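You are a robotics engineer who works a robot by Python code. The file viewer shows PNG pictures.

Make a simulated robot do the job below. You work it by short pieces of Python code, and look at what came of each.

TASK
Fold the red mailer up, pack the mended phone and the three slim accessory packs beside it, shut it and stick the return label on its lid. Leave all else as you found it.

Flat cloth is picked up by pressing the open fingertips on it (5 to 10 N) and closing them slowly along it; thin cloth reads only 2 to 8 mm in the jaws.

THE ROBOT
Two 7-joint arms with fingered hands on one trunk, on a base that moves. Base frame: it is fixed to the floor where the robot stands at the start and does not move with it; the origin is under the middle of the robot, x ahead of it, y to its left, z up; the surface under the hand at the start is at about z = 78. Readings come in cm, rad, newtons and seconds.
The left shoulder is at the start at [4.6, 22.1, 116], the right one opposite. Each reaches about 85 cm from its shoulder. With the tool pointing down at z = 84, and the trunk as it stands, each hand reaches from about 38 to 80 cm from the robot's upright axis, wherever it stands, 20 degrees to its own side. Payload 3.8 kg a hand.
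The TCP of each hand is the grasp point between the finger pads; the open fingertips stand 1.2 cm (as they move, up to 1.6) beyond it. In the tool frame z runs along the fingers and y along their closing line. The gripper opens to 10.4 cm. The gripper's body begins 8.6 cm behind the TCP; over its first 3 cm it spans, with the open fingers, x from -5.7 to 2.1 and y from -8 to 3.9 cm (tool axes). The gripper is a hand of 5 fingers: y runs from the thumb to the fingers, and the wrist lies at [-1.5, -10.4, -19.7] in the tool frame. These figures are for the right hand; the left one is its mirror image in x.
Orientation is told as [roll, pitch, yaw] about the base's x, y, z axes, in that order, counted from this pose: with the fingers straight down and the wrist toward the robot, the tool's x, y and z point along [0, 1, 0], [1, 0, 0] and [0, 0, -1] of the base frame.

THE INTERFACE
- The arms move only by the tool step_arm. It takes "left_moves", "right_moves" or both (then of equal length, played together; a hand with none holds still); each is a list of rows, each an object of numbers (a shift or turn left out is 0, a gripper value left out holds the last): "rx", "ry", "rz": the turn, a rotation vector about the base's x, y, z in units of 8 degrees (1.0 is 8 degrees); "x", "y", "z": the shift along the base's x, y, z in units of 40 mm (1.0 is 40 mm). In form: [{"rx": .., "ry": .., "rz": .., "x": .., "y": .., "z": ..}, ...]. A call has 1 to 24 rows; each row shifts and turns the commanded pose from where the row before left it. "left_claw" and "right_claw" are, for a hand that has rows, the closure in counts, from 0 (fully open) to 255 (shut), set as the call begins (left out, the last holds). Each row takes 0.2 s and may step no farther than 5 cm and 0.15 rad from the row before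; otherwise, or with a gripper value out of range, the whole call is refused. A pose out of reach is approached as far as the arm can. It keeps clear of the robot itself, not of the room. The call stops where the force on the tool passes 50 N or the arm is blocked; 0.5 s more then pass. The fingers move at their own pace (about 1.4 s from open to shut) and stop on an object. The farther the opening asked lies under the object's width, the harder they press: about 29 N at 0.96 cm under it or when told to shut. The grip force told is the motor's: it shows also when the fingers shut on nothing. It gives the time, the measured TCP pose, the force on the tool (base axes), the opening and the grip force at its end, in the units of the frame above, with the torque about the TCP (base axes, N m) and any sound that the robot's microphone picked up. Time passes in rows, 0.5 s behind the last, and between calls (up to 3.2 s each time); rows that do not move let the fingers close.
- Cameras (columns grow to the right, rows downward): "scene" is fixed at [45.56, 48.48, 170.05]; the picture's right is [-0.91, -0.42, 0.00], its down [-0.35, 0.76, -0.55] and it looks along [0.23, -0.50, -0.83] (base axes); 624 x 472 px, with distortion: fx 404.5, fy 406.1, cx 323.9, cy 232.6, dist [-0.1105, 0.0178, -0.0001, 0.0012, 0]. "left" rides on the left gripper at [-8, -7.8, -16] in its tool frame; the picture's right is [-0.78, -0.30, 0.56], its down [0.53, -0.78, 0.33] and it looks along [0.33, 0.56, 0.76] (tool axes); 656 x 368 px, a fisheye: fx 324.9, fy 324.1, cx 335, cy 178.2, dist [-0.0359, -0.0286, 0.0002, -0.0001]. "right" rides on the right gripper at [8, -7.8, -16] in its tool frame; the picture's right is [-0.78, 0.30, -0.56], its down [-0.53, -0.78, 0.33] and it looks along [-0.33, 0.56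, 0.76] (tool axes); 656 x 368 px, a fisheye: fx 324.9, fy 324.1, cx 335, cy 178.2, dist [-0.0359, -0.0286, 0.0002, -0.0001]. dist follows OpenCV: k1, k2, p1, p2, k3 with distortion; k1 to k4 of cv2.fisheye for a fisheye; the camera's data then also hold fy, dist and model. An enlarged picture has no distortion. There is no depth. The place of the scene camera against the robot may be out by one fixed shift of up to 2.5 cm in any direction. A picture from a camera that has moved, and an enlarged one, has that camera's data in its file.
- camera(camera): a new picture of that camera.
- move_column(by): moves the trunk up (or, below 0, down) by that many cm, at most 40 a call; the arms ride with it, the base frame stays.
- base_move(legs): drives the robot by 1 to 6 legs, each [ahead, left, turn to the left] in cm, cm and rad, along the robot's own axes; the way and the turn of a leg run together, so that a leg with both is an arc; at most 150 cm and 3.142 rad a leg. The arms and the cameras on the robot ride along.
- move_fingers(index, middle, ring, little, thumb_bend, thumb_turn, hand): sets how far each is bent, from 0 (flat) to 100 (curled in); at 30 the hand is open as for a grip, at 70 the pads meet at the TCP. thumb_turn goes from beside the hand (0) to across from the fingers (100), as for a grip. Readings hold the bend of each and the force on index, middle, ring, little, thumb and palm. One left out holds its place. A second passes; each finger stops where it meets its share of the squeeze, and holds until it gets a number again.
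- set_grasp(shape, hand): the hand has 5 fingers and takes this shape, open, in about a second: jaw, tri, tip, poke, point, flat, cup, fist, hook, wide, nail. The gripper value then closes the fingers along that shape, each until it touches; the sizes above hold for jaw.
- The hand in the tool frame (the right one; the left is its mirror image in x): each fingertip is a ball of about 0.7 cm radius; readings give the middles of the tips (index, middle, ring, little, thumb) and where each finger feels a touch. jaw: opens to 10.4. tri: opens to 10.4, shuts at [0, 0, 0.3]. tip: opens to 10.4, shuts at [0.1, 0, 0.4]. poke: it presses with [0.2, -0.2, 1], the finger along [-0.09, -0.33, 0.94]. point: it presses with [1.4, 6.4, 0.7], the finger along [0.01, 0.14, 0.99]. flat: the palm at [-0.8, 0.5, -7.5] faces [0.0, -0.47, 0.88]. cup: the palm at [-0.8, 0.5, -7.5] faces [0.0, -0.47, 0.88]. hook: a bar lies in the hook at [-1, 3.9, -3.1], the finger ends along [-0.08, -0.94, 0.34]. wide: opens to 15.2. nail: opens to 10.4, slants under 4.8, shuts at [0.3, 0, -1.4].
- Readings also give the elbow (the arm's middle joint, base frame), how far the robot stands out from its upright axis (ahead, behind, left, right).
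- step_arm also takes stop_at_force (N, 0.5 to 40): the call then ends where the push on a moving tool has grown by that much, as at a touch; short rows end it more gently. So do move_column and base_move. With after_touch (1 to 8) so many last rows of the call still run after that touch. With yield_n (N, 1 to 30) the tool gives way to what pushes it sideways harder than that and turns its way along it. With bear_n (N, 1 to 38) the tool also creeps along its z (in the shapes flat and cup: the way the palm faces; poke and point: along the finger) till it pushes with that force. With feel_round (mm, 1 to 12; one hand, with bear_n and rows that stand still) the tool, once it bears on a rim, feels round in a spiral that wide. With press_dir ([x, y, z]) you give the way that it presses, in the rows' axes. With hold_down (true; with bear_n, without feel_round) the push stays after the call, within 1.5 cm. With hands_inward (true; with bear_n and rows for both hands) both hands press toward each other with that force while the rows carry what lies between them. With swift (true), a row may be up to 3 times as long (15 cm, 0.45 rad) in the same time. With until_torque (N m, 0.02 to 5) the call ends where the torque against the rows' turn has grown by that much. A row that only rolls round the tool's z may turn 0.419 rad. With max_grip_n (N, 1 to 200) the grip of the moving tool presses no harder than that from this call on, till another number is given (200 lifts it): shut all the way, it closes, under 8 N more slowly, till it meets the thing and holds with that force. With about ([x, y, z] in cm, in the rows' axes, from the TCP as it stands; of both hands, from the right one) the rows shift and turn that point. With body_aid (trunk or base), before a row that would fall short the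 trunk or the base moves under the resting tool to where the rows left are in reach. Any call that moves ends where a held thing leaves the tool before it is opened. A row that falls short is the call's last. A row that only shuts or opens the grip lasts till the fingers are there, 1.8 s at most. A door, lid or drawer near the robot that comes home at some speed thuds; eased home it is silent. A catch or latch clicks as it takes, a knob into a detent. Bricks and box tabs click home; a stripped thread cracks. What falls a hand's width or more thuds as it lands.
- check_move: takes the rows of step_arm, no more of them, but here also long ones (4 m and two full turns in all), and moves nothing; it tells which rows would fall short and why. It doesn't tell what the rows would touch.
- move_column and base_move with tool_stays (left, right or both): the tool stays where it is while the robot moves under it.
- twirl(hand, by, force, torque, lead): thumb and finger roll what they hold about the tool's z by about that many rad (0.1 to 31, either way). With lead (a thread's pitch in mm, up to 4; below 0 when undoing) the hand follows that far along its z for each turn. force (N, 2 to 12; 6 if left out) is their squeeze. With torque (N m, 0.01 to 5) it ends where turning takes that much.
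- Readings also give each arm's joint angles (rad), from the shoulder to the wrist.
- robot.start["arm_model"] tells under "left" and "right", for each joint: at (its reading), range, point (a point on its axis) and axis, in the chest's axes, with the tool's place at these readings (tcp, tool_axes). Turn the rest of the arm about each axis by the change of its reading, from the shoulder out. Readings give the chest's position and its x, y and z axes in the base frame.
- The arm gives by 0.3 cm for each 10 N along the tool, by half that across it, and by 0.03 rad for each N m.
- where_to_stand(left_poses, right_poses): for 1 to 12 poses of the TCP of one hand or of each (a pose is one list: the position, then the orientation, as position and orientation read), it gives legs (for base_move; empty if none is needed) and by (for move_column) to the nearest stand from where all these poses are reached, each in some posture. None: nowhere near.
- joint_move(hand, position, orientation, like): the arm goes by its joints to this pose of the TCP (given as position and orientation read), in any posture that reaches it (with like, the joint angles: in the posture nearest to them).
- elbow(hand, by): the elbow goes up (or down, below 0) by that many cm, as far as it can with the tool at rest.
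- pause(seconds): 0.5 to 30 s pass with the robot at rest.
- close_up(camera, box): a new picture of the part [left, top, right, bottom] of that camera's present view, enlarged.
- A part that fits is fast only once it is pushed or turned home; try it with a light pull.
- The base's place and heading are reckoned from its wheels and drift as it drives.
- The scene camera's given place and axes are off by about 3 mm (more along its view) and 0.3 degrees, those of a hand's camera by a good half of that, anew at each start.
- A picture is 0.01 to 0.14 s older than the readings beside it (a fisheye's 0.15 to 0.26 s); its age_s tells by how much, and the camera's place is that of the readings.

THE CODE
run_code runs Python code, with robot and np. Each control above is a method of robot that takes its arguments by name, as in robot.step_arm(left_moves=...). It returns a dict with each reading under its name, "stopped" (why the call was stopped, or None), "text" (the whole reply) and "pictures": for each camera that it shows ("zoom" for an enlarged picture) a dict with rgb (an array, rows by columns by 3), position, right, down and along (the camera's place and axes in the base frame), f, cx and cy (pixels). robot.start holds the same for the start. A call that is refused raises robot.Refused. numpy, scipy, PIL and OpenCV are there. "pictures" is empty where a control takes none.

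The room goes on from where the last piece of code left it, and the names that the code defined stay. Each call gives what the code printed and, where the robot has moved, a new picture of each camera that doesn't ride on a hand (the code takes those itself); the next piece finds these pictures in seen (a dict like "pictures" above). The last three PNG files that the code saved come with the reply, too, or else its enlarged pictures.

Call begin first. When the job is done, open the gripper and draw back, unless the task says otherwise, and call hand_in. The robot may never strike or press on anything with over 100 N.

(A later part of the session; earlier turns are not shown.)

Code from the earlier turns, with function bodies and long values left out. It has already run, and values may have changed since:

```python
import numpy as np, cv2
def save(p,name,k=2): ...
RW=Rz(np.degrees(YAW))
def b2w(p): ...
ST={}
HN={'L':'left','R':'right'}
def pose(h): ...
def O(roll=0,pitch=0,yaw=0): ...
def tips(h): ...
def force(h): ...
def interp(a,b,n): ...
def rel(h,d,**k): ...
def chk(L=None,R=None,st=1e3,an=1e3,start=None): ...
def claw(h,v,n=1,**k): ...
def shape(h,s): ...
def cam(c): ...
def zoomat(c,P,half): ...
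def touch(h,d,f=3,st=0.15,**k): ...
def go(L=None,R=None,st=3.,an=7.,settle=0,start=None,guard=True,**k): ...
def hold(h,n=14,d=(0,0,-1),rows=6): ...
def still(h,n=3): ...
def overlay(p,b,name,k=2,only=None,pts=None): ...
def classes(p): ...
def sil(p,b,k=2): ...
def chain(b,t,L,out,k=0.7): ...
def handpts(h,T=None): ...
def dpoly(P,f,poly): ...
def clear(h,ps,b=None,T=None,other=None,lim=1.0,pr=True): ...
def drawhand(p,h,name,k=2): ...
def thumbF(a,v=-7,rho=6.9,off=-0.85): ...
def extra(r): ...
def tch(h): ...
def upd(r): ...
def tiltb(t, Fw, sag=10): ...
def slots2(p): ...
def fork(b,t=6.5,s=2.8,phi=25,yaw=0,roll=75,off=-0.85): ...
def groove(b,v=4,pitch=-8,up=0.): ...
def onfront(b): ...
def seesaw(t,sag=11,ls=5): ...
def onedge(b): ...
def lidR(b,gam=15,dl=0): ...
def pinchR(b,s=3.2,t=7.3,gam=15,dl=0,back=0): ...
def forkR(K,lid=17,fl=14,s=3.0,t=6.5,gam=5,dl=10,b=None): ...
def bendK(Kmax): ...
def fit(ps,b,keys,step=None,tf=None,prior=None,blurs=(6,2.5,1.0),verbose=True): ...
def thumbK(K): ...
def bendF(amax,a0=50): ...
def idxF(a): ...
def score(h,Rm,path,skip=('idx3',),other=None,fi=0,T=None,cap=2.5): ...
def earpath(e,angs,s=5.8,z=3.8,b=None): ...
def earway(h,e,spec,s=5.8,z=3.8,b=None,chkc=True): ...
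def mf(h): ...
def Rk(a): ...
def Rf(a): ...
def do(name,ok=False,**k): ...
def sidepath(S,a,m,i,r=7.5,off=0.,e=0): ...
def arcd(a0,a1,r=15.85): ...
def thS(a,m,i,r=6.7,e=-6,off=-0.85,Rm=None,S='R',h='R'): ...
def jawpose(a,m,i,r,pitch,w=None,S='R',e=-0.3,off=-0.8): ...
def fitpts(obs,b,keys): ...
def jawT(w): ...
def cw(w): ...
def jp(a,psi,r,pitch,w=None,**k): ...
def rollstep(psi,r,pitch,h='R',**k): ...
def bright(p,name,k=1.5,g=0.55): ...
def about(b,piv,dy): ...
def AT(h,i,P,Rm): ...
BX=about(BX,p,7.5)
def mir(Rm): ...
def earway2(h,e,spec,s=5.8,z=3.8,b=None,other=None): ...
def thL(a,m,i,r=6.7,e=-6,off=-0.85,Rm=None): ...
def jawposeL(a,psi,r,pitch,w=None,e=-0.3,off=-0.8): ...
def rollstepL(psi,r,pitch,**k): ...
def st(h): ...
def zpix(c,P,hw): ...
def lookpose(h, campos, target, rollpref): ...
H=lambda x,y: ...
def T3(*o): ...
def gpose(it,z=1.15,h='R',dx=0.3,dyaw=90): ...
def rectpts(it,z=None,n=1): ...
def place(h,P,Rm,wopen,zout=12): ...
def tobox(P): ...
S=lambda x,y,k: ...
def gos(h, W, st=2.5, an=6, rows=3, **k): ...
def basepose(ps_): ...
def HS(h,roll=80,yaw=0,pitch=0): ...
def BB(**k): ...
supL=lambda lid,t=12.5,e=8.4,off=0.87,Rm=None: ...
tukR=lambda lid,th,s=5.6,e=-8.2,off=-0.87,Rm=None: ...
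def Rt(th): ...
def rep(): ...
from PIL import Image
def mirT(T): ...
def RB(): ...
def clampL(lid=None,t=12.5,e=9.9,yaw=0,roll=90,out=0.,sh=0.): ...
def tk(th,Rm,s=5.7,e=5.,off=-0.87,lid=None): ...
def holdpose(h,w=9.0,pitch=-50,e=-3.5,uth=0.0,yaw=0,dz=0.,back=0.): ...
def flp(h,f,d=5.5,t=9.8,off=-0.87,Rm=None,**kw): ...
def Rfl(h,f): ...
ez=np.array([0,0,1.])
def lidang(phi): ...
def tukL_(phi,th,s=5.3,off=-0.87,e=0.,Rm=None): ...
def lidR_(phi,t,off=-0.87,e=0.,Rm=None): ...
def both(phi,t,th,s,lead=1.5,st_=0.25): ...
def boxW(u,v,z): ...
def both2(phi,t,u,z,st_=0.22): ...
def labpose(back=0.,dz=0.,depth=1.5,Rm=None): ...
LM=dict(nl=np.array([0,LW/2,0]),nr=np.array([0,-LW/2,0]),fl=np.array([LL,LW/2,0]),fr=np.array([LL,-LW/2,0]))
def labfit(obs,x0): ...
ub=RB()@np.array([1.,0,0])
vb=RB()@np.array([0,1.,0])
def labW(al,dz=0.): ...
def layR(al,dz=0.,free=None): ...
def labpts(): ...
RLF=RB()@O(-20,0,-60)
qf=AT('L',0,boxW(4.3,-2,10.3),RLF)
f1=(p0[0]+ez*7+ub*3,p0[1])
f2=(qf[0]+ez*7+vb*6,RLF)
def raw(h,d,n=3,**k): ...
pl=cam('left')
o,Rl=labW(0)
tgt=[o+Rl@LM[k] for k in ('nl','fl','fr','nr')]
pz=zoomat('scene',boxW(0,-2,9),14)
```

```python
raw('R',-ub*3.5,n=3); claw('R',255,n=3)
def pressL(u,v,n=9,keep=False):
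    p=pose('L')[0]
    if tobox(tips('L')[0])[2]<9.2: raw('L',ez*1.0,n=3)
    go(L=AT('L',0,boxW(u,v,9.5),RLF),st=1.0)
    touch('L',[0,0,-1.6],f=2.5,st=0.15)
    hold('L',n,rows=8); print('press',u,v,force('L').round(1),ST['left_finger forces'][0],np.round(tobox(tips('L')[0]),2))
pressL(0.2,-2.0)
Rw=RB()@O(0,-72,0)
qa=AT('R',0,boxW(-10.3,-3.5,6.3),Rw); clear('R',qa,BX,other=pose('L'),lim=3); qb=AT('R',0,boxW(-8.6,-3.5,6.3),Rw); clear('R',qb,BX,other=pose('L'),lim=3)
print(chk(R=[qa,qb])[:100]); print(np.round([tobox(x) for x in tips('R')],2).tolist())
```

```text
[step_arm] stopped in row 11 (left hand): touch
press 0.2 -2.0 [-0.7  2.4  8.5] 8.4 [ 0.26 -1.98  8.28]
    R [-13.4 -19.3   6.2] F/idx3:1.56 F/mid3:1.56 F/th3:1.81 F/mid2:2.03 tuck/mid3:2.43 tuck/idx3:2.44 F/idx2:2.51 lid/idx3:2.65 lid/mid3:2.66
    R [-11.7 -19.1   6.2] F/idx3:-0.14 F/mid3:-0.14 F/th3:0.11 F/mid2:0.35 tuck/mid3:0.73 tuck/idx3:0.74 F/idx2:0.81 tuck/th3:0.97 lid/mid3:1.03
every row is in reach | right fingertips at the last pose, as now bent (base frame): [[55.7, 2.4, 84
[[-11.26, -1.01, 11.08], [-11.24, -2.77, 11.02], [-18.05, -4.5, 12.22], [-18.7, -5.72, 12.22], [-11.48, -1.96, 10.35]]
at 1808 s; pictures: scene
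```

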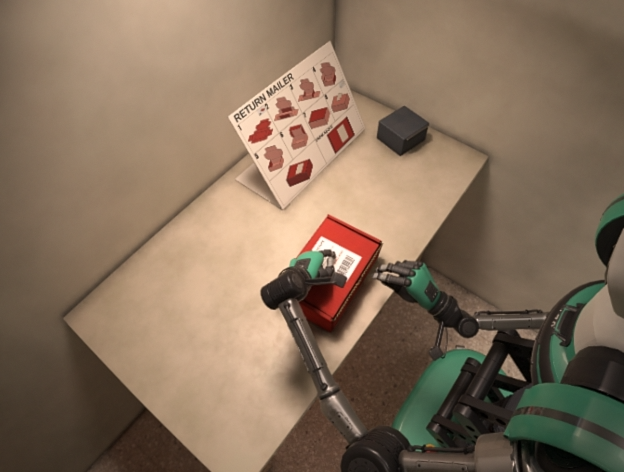

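```python
qa=AT('R',0,boxW(-10.6,-1.3,6.0),Rw); print(chk(R=[qa])[:60])
go(R=qa,st=0.8,settle=2); print(np.round(tobox(tips('R')[0]),2))
z0=zoomat('scene',boxW(-7.8,10,7),4); 
for i in range(14):
    raw('R',ub*(0.4 if i<3 else 0.13),n=2); f=sum(ST['right_finger forces'][:5]); print(round(f,1),force('R').round(1),np.round(tobox(tips('R')[0]),2))
    if f>4.5: break
z1_=zoomat('scene',boxW(-7.8,10,7),4)
raw('R',-ub*1.5,n=4); z2_=zoomat('scene',boxW(-7.8,10,7),4)
im=np.hstack([np.asarray(x['rgb']) for x in (z0,z1_,z2_)]); Image.fromarray((255*(im/255.)**0.6).astype(np.uint8)).save('w.png')
```

```text
every row is in reach | right fingertips at the last pose, a
[-10.51  -1.4    5.92]
0.3 [ 0.2 -0.9  0. ] [-10.14  -1.31   6.02]
0.1 [ 0.3  0.6 -0.1] [-9.76 -1.29  5.97]
0.2 [-0.1  0.2 -0.9] [-9.26 -1.18  5.84]
0.3 [-0.8  0.5  0.6] [-8.93 -1.29  6.01]
0.2 [-1.2  0.3 -0.4] [-8.94 -1.4   5.93]
0.3 [-1.8  0.1  0. ] [-8.86 -1.48  5.88]
0.2 [-2.8  0.3 -0.2] [-8.76 -1.52  5.94]
0.1 [-2.4 -0.3 -1. ] [-8.6  -1.47  6.04]
0.3 [-3.9 -0.2 -0.5] [-8.44 -1.35  6.  ]
0.1 [-2.7  0.3  0.2] [-8.43 -1.35  6.  ]
7.6 [-3.9 -0.3  1.3] [-8.39 -1.35  5.99]
at 1820 s; pictures: scene, w.png
```

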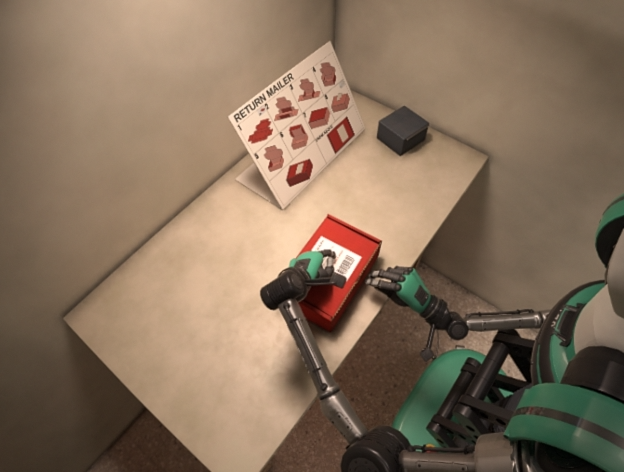

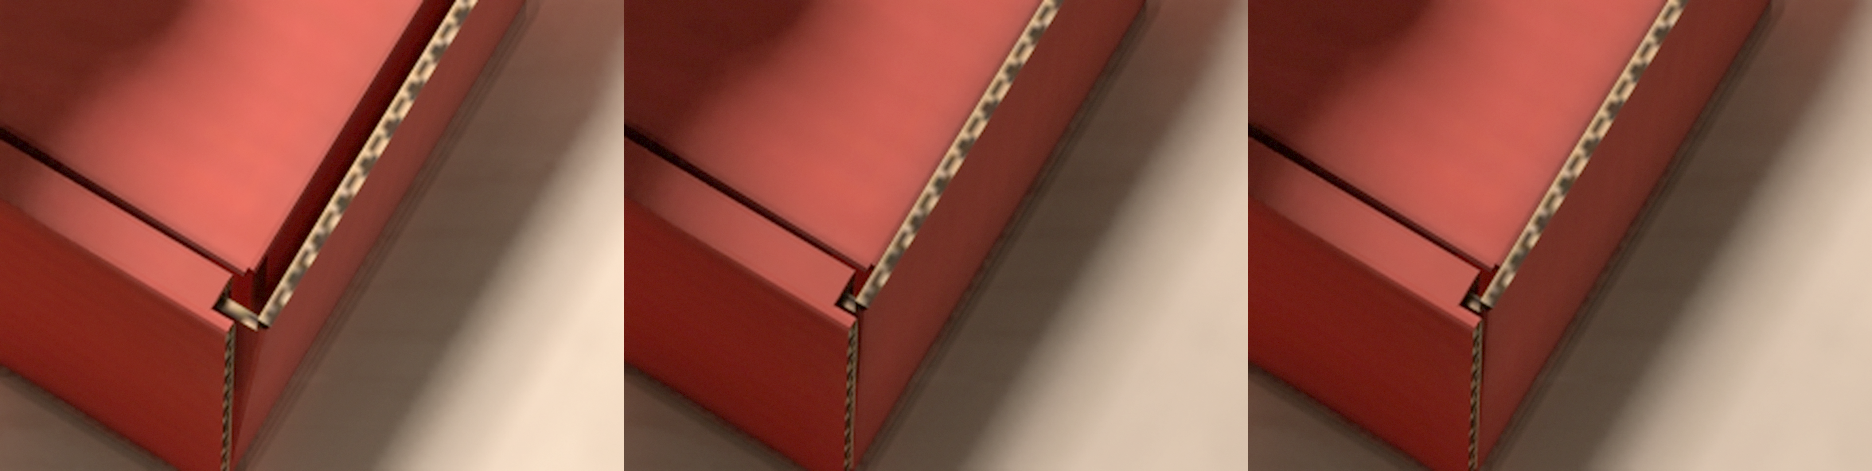

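```python
p0=pose('R'); w1=(p0[0]-ub*0.5+ez*7,p0[1]); w2=(np.array([-10,-36,18.]),O(0,-62,5))
t=chk(R=[w1,w2]); print(t[:80])
for a,c in [(p0,w1),(w1,w2)]:
    for x in interp(a,c,3): clear('R',x,BX,other=pose('L'),lim=2.0)
assert t.startswith('every')
gos('R',[w1,w2],st=2.0)
for u,v in [(4.7,-4.6),(4.7,0.7),(-4.3,0.7),(-4.3,-4.6),(0.2,-4.6),(0.2,0.7)]: pressL(u,v,9)
raw('L',ez*1.5,n=3)
pl=cam('left'); save(pl,'l.png',2)
```

```text
every row is in reach | right fingertips at the last pose, as now bent (base fra
    R [-13.2 -17.1   8.4] F/idx3:1.22 F/mid3:1.25 F/th3:1.37
    R [-13.4 -17.1  10.7] 
    R [-13.6 -17.2  13. ] 
    R [-12.4 -23.4  14.7] 
    R [-11.2 -29.7  16.3] 
    R [-10. -36.  18.] 
[step_arm] stopped in row 9 (left hand): touch
  off L [ 0.22 -0.04  0.63] 0.3 deg
press 4.7 -4.6 [-0.6  2.9  8.4] 8.2 [ 4.68 -4.79  8.58]
[step_arm] stopped in row 9 (left hand): touch
  off L [-0.05  0.06  0.76] 0.2 deg
press 4.7 0.7 [-0.8  3.3  8. ] 8.2 [4.47 0.49 8.6 ]
[step_arm] stopped in row 11 (left hand): touch
press -4.3 0.7 [-1.1  4.  10.4] 9.6 [-4.49  0.79  8.25]
[step_arm] stopped in row 11 (left hand): touch
press -4.3 -4.6 [-1.8  3.5  9.7] 9.4 [-4.32 -4.66  8.2 ]
[step_arm] stopped in row 9 (left hand): touch
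  off L [0.16 0.05 0.49] 0.3 deg
press 0.2 -4.6 [-0.1  3.3  8.6] 7.8 [ 0.43 -4.68  8.34]
[step_arm] stopped in row 10 (left hand): touch
press 0.2 0.7 [-1.   3.3  9.3] 8.6 [-0.06  0.41  8.38]
at 1870 s; pictures: scene, l.png
```

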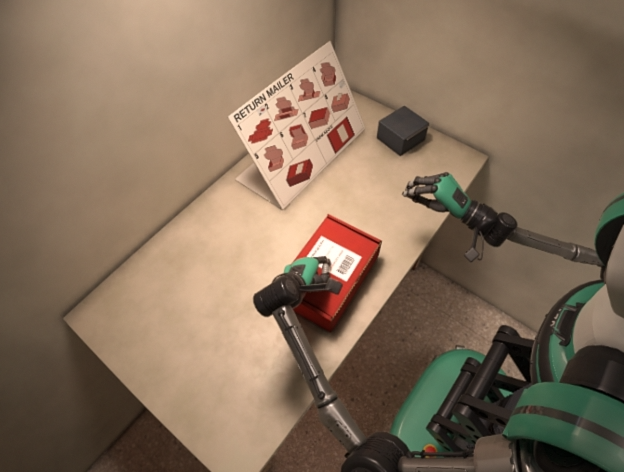

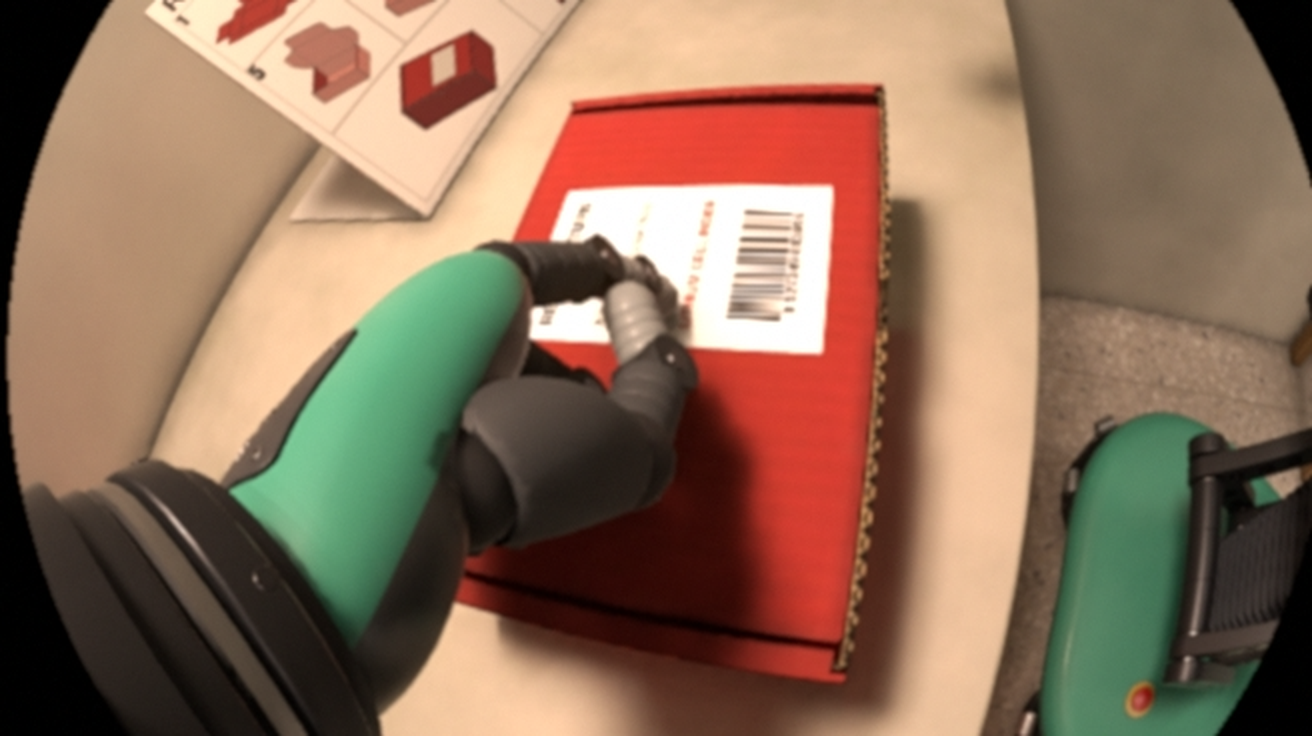

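```python
go(L=AT('L',0,boxW(-1.5,-3.0,9.4),RLF),st=1.0); still('L',2)
za=zoomat('scene',boxW(-3,-4,7.7),8)
touch('L',[0,0,-1.4],f=1.5,st=0.1); print(ST['left_finger forces'][0],np.round(tobox(tips('L')[0]),2))
d=RW@(vb*0.15)/4
for i in range(3):
    do('step_arm',left_moves=[dict(x=float(d[0]),y=float(d[1]))]*4,bear_n=2,press_dir=[float(x) for x in RW@np.array([0,0,-1.])])
    print(force('L').round(1),ST['left_finger forces'][0],np.round(tobox(tips('L')[0]),2))
raw('L',ez*1.2,n=3); go(L=AT('L',0,boxW(-1.5,-3.0,9.4),RLF),st=1.0); still('L',2)
zb=zoomat('scene',boxW(-3,-4,7.7),8)
a=np.asarray(za['rgb']).astype(float); b_=np.asarray(zb['rgb']).astype(float)
Image.fromarray(np.hstack([a,b_,np.clip(abs(a-b_)*3,0,255)]).astype(np.uint8)).save('w.png')
```

```text
[step_arm] stopped in row 14 (left hand): touch
1.2 [-1.5  -2.92  8.32]
[-0.5 -0.6  1.3] 1.2 [-1.34 -2.47  8.34]
[ 0.1 -1.4  1.4] 1.9 [-1.38 -1.89  8.37]
[ 0.2 -0.7  1.4] 1.5 [-1.45 -1.43  8.36]
at 1881 s; pictures: scene, w.png
```

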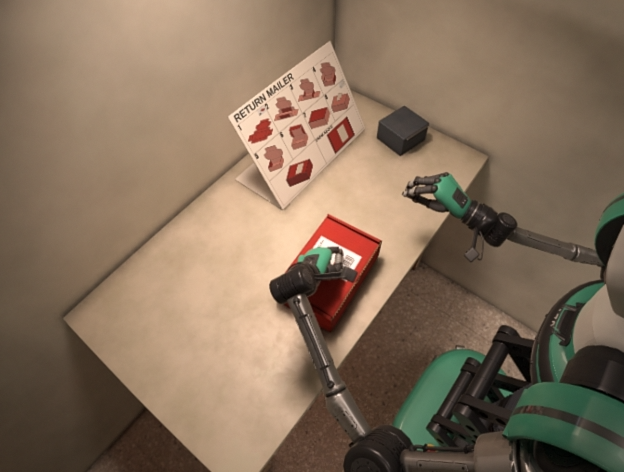

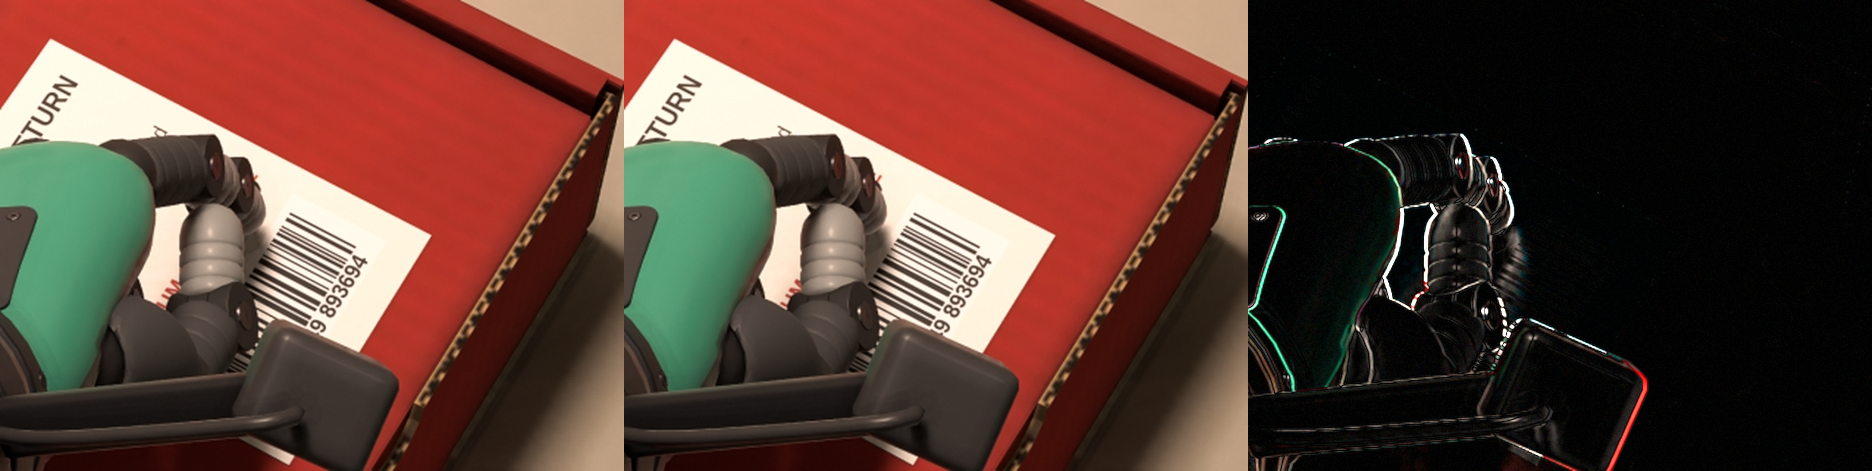

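```python
p0=pose('L'); w1=(p0[0]+ez*10,p0[1]); w2=(np.array([-7,5,24.]),RB()@O(-45,0,-30))
t=chk(L=[w1,w2]); print(t[:80]); assert t.startswith('every')
gos('L',[w1,w2],st=2.0); print(b2w(ST['left_elbow']).round(1))
shape('L','jaw'); claw('L',0,n=4)
shape('R','jaw'); claw('R',0,n=4)
za=zoomat('scene',boxW(0,0,5),19)
do('pause',seconds=30)
zb=zoomat('scene',boxW(0,0,5),19)
print('change',np.abs(cv2.GaussianBlur(np.asarray(za['rgb']).astype(float),(0,0),1.5)-cv2.GaussianBlur(np.asarray(zb['rgb']).astype(float),(0,0),1.5)).max())
save(zb,'ov.png',2)
pl=cam('left'); pr_=cam('right'); Image.fromarray(np.vstack([pl['rgb'],pr_['rgb']]).astype(np.uint8)).resize((984,1104)).save('hands.png')
print(force('L').round(1),force('R').round(1),ST['left_gripper_width'],ST['right_gripper_width'])
```

```text
every row is in reach | left fingertips at the last pose, as now bent (base fram
[-40.1  23.9  22.3]
change 4.610575240039452
[-0.5 -0.2 -0.8] [ 0.1 -0.2 -0.3] 9.57 9.72
at 1923 s; pictures: scene, ov.png, hands.png
```

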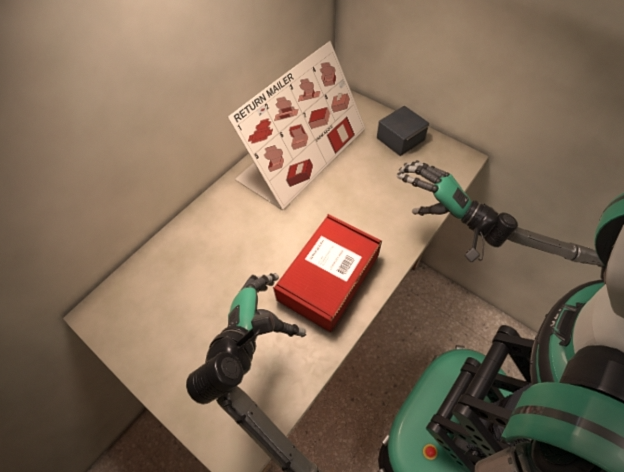

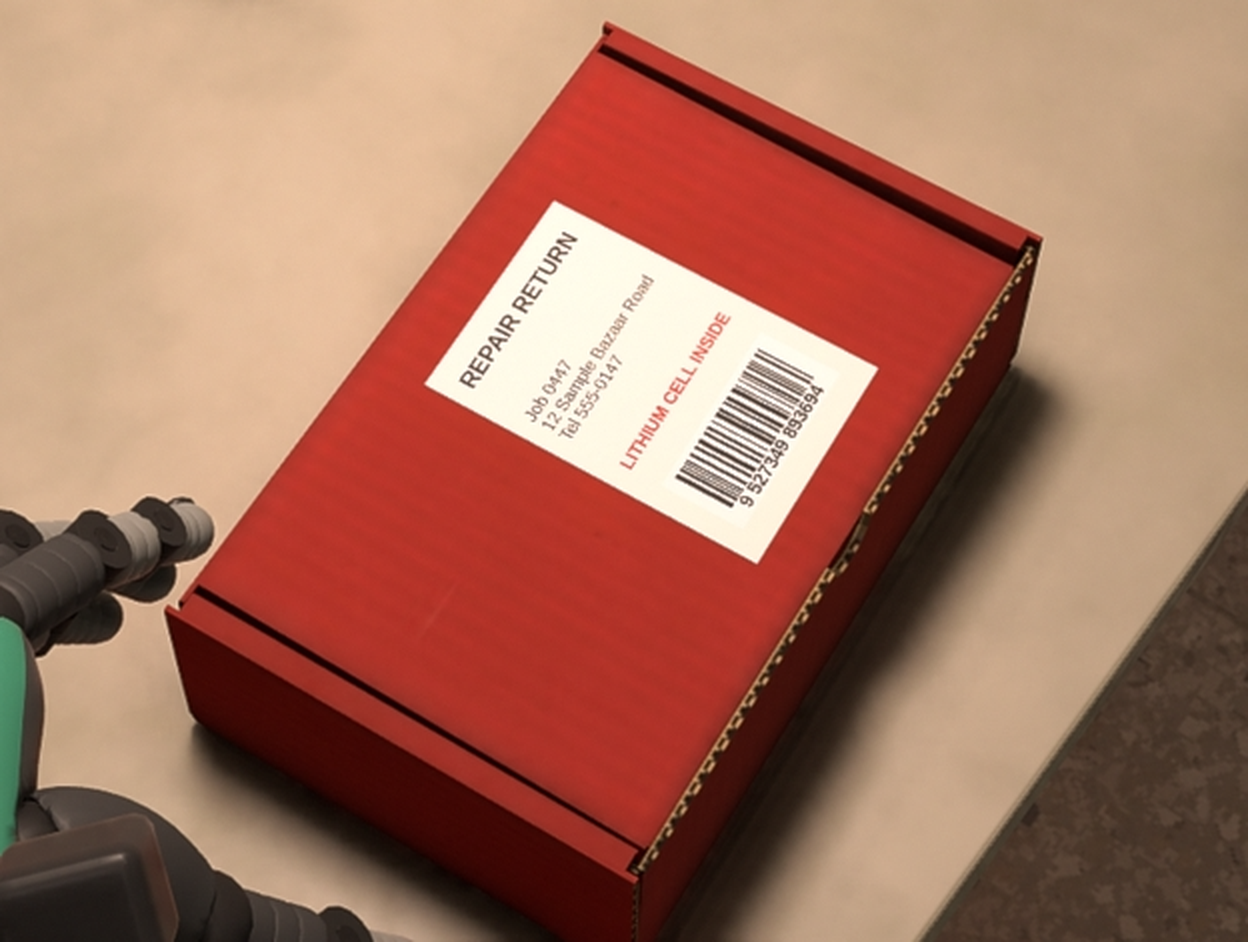

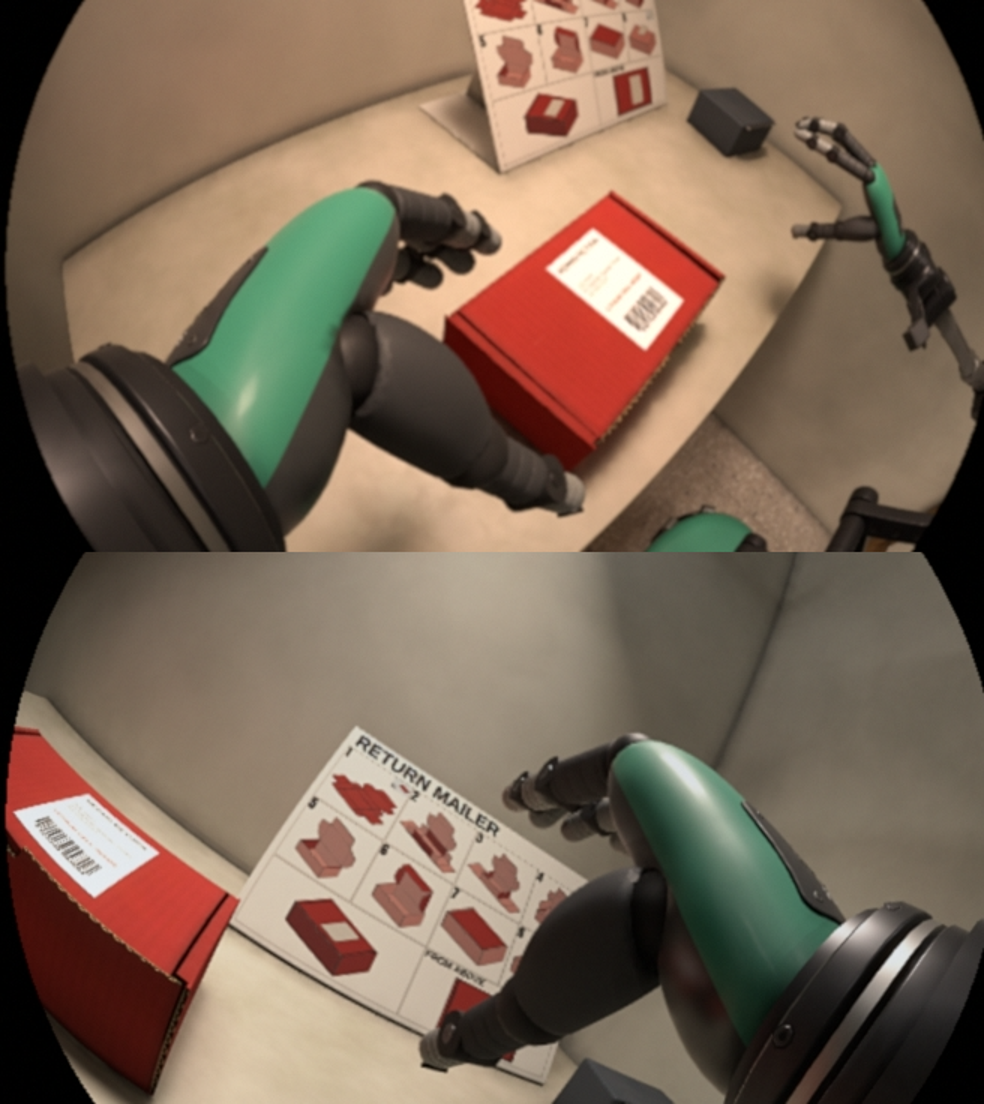

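```python
do('move_column',by=8)
print(pose('L')[0].round(1),pose('R')[0].round(1),b2w(ST['left_elbow']).round(1),b2w(ST['right_elbow']).round(1),force('L').round(1),force('R').round(1))
s0=np.asarray(robot.start['pictures']['scene']['rgb']); s1=np.asarray(cam('scene')['rgb'])
Image.fromarray(np.hstack([s0,s1]).astype(np.uint8)).resize((1872,708)).save('cmp.png')
```

```text
[-6.9  5.  32. ] [ -9.8 -35.9  25.8] [-40.4  21.9  30.4] [-56.3 -61.6  26.3] [ 0.7 -0.   1. ] [ 0.8  0.3 -0.5]
at 1927 s; pictures: scene, cmp.png
```

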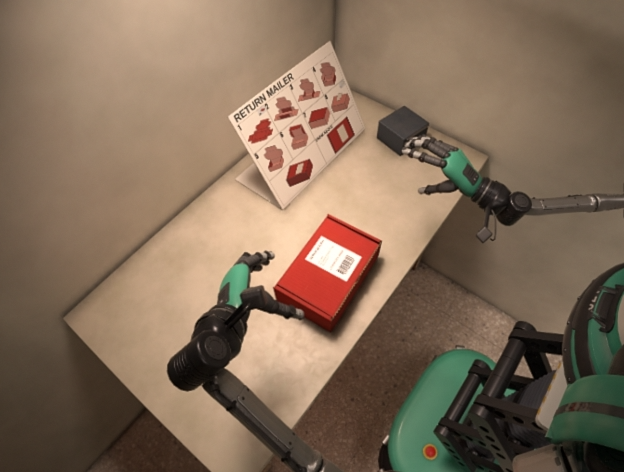

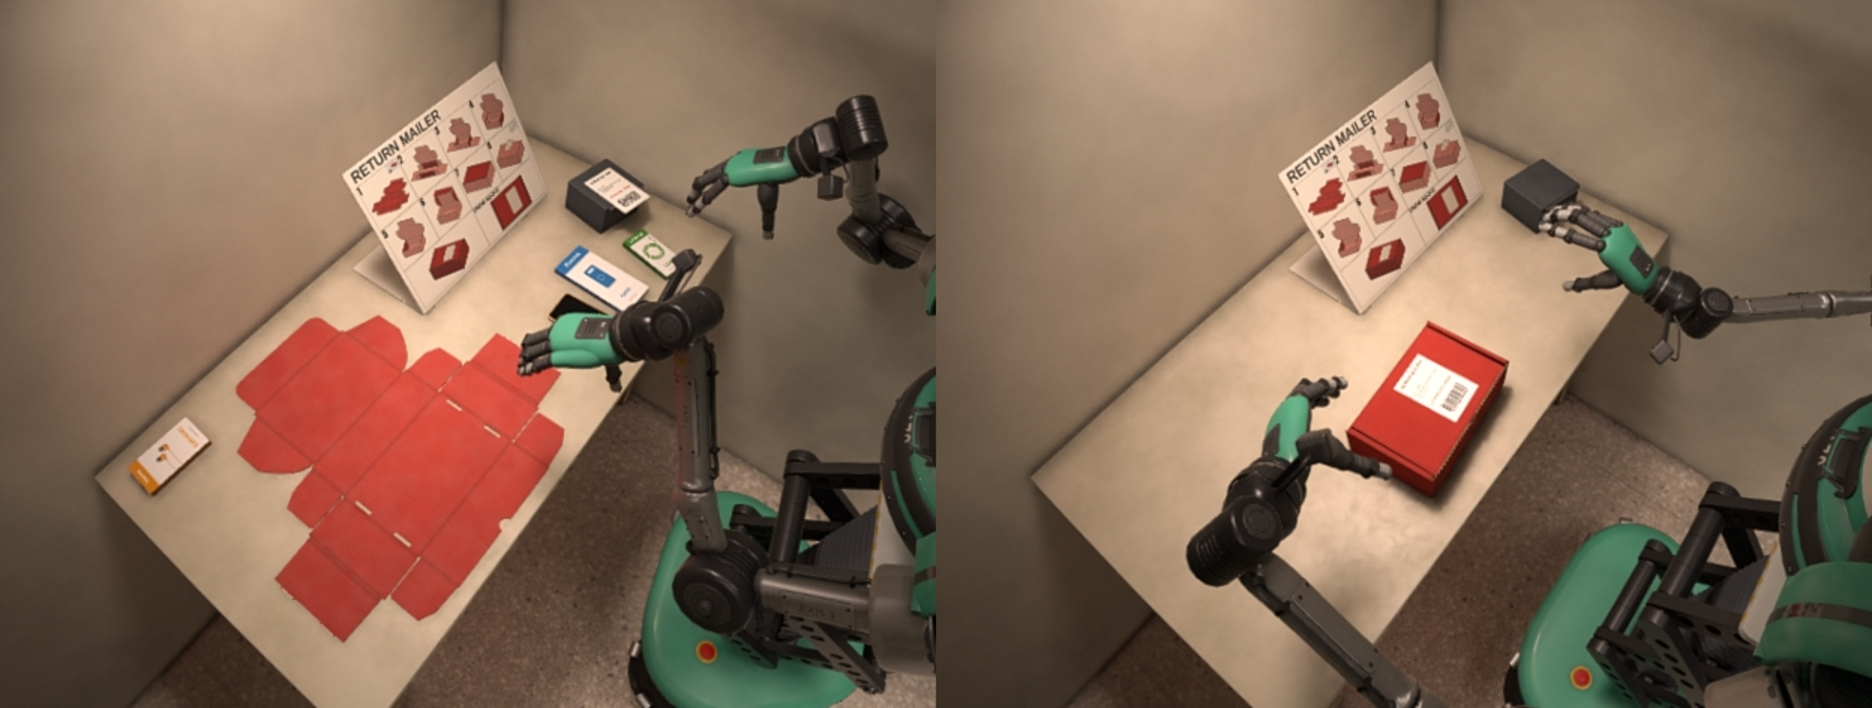

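Request:
hand_in()

```text
Handed in.
```

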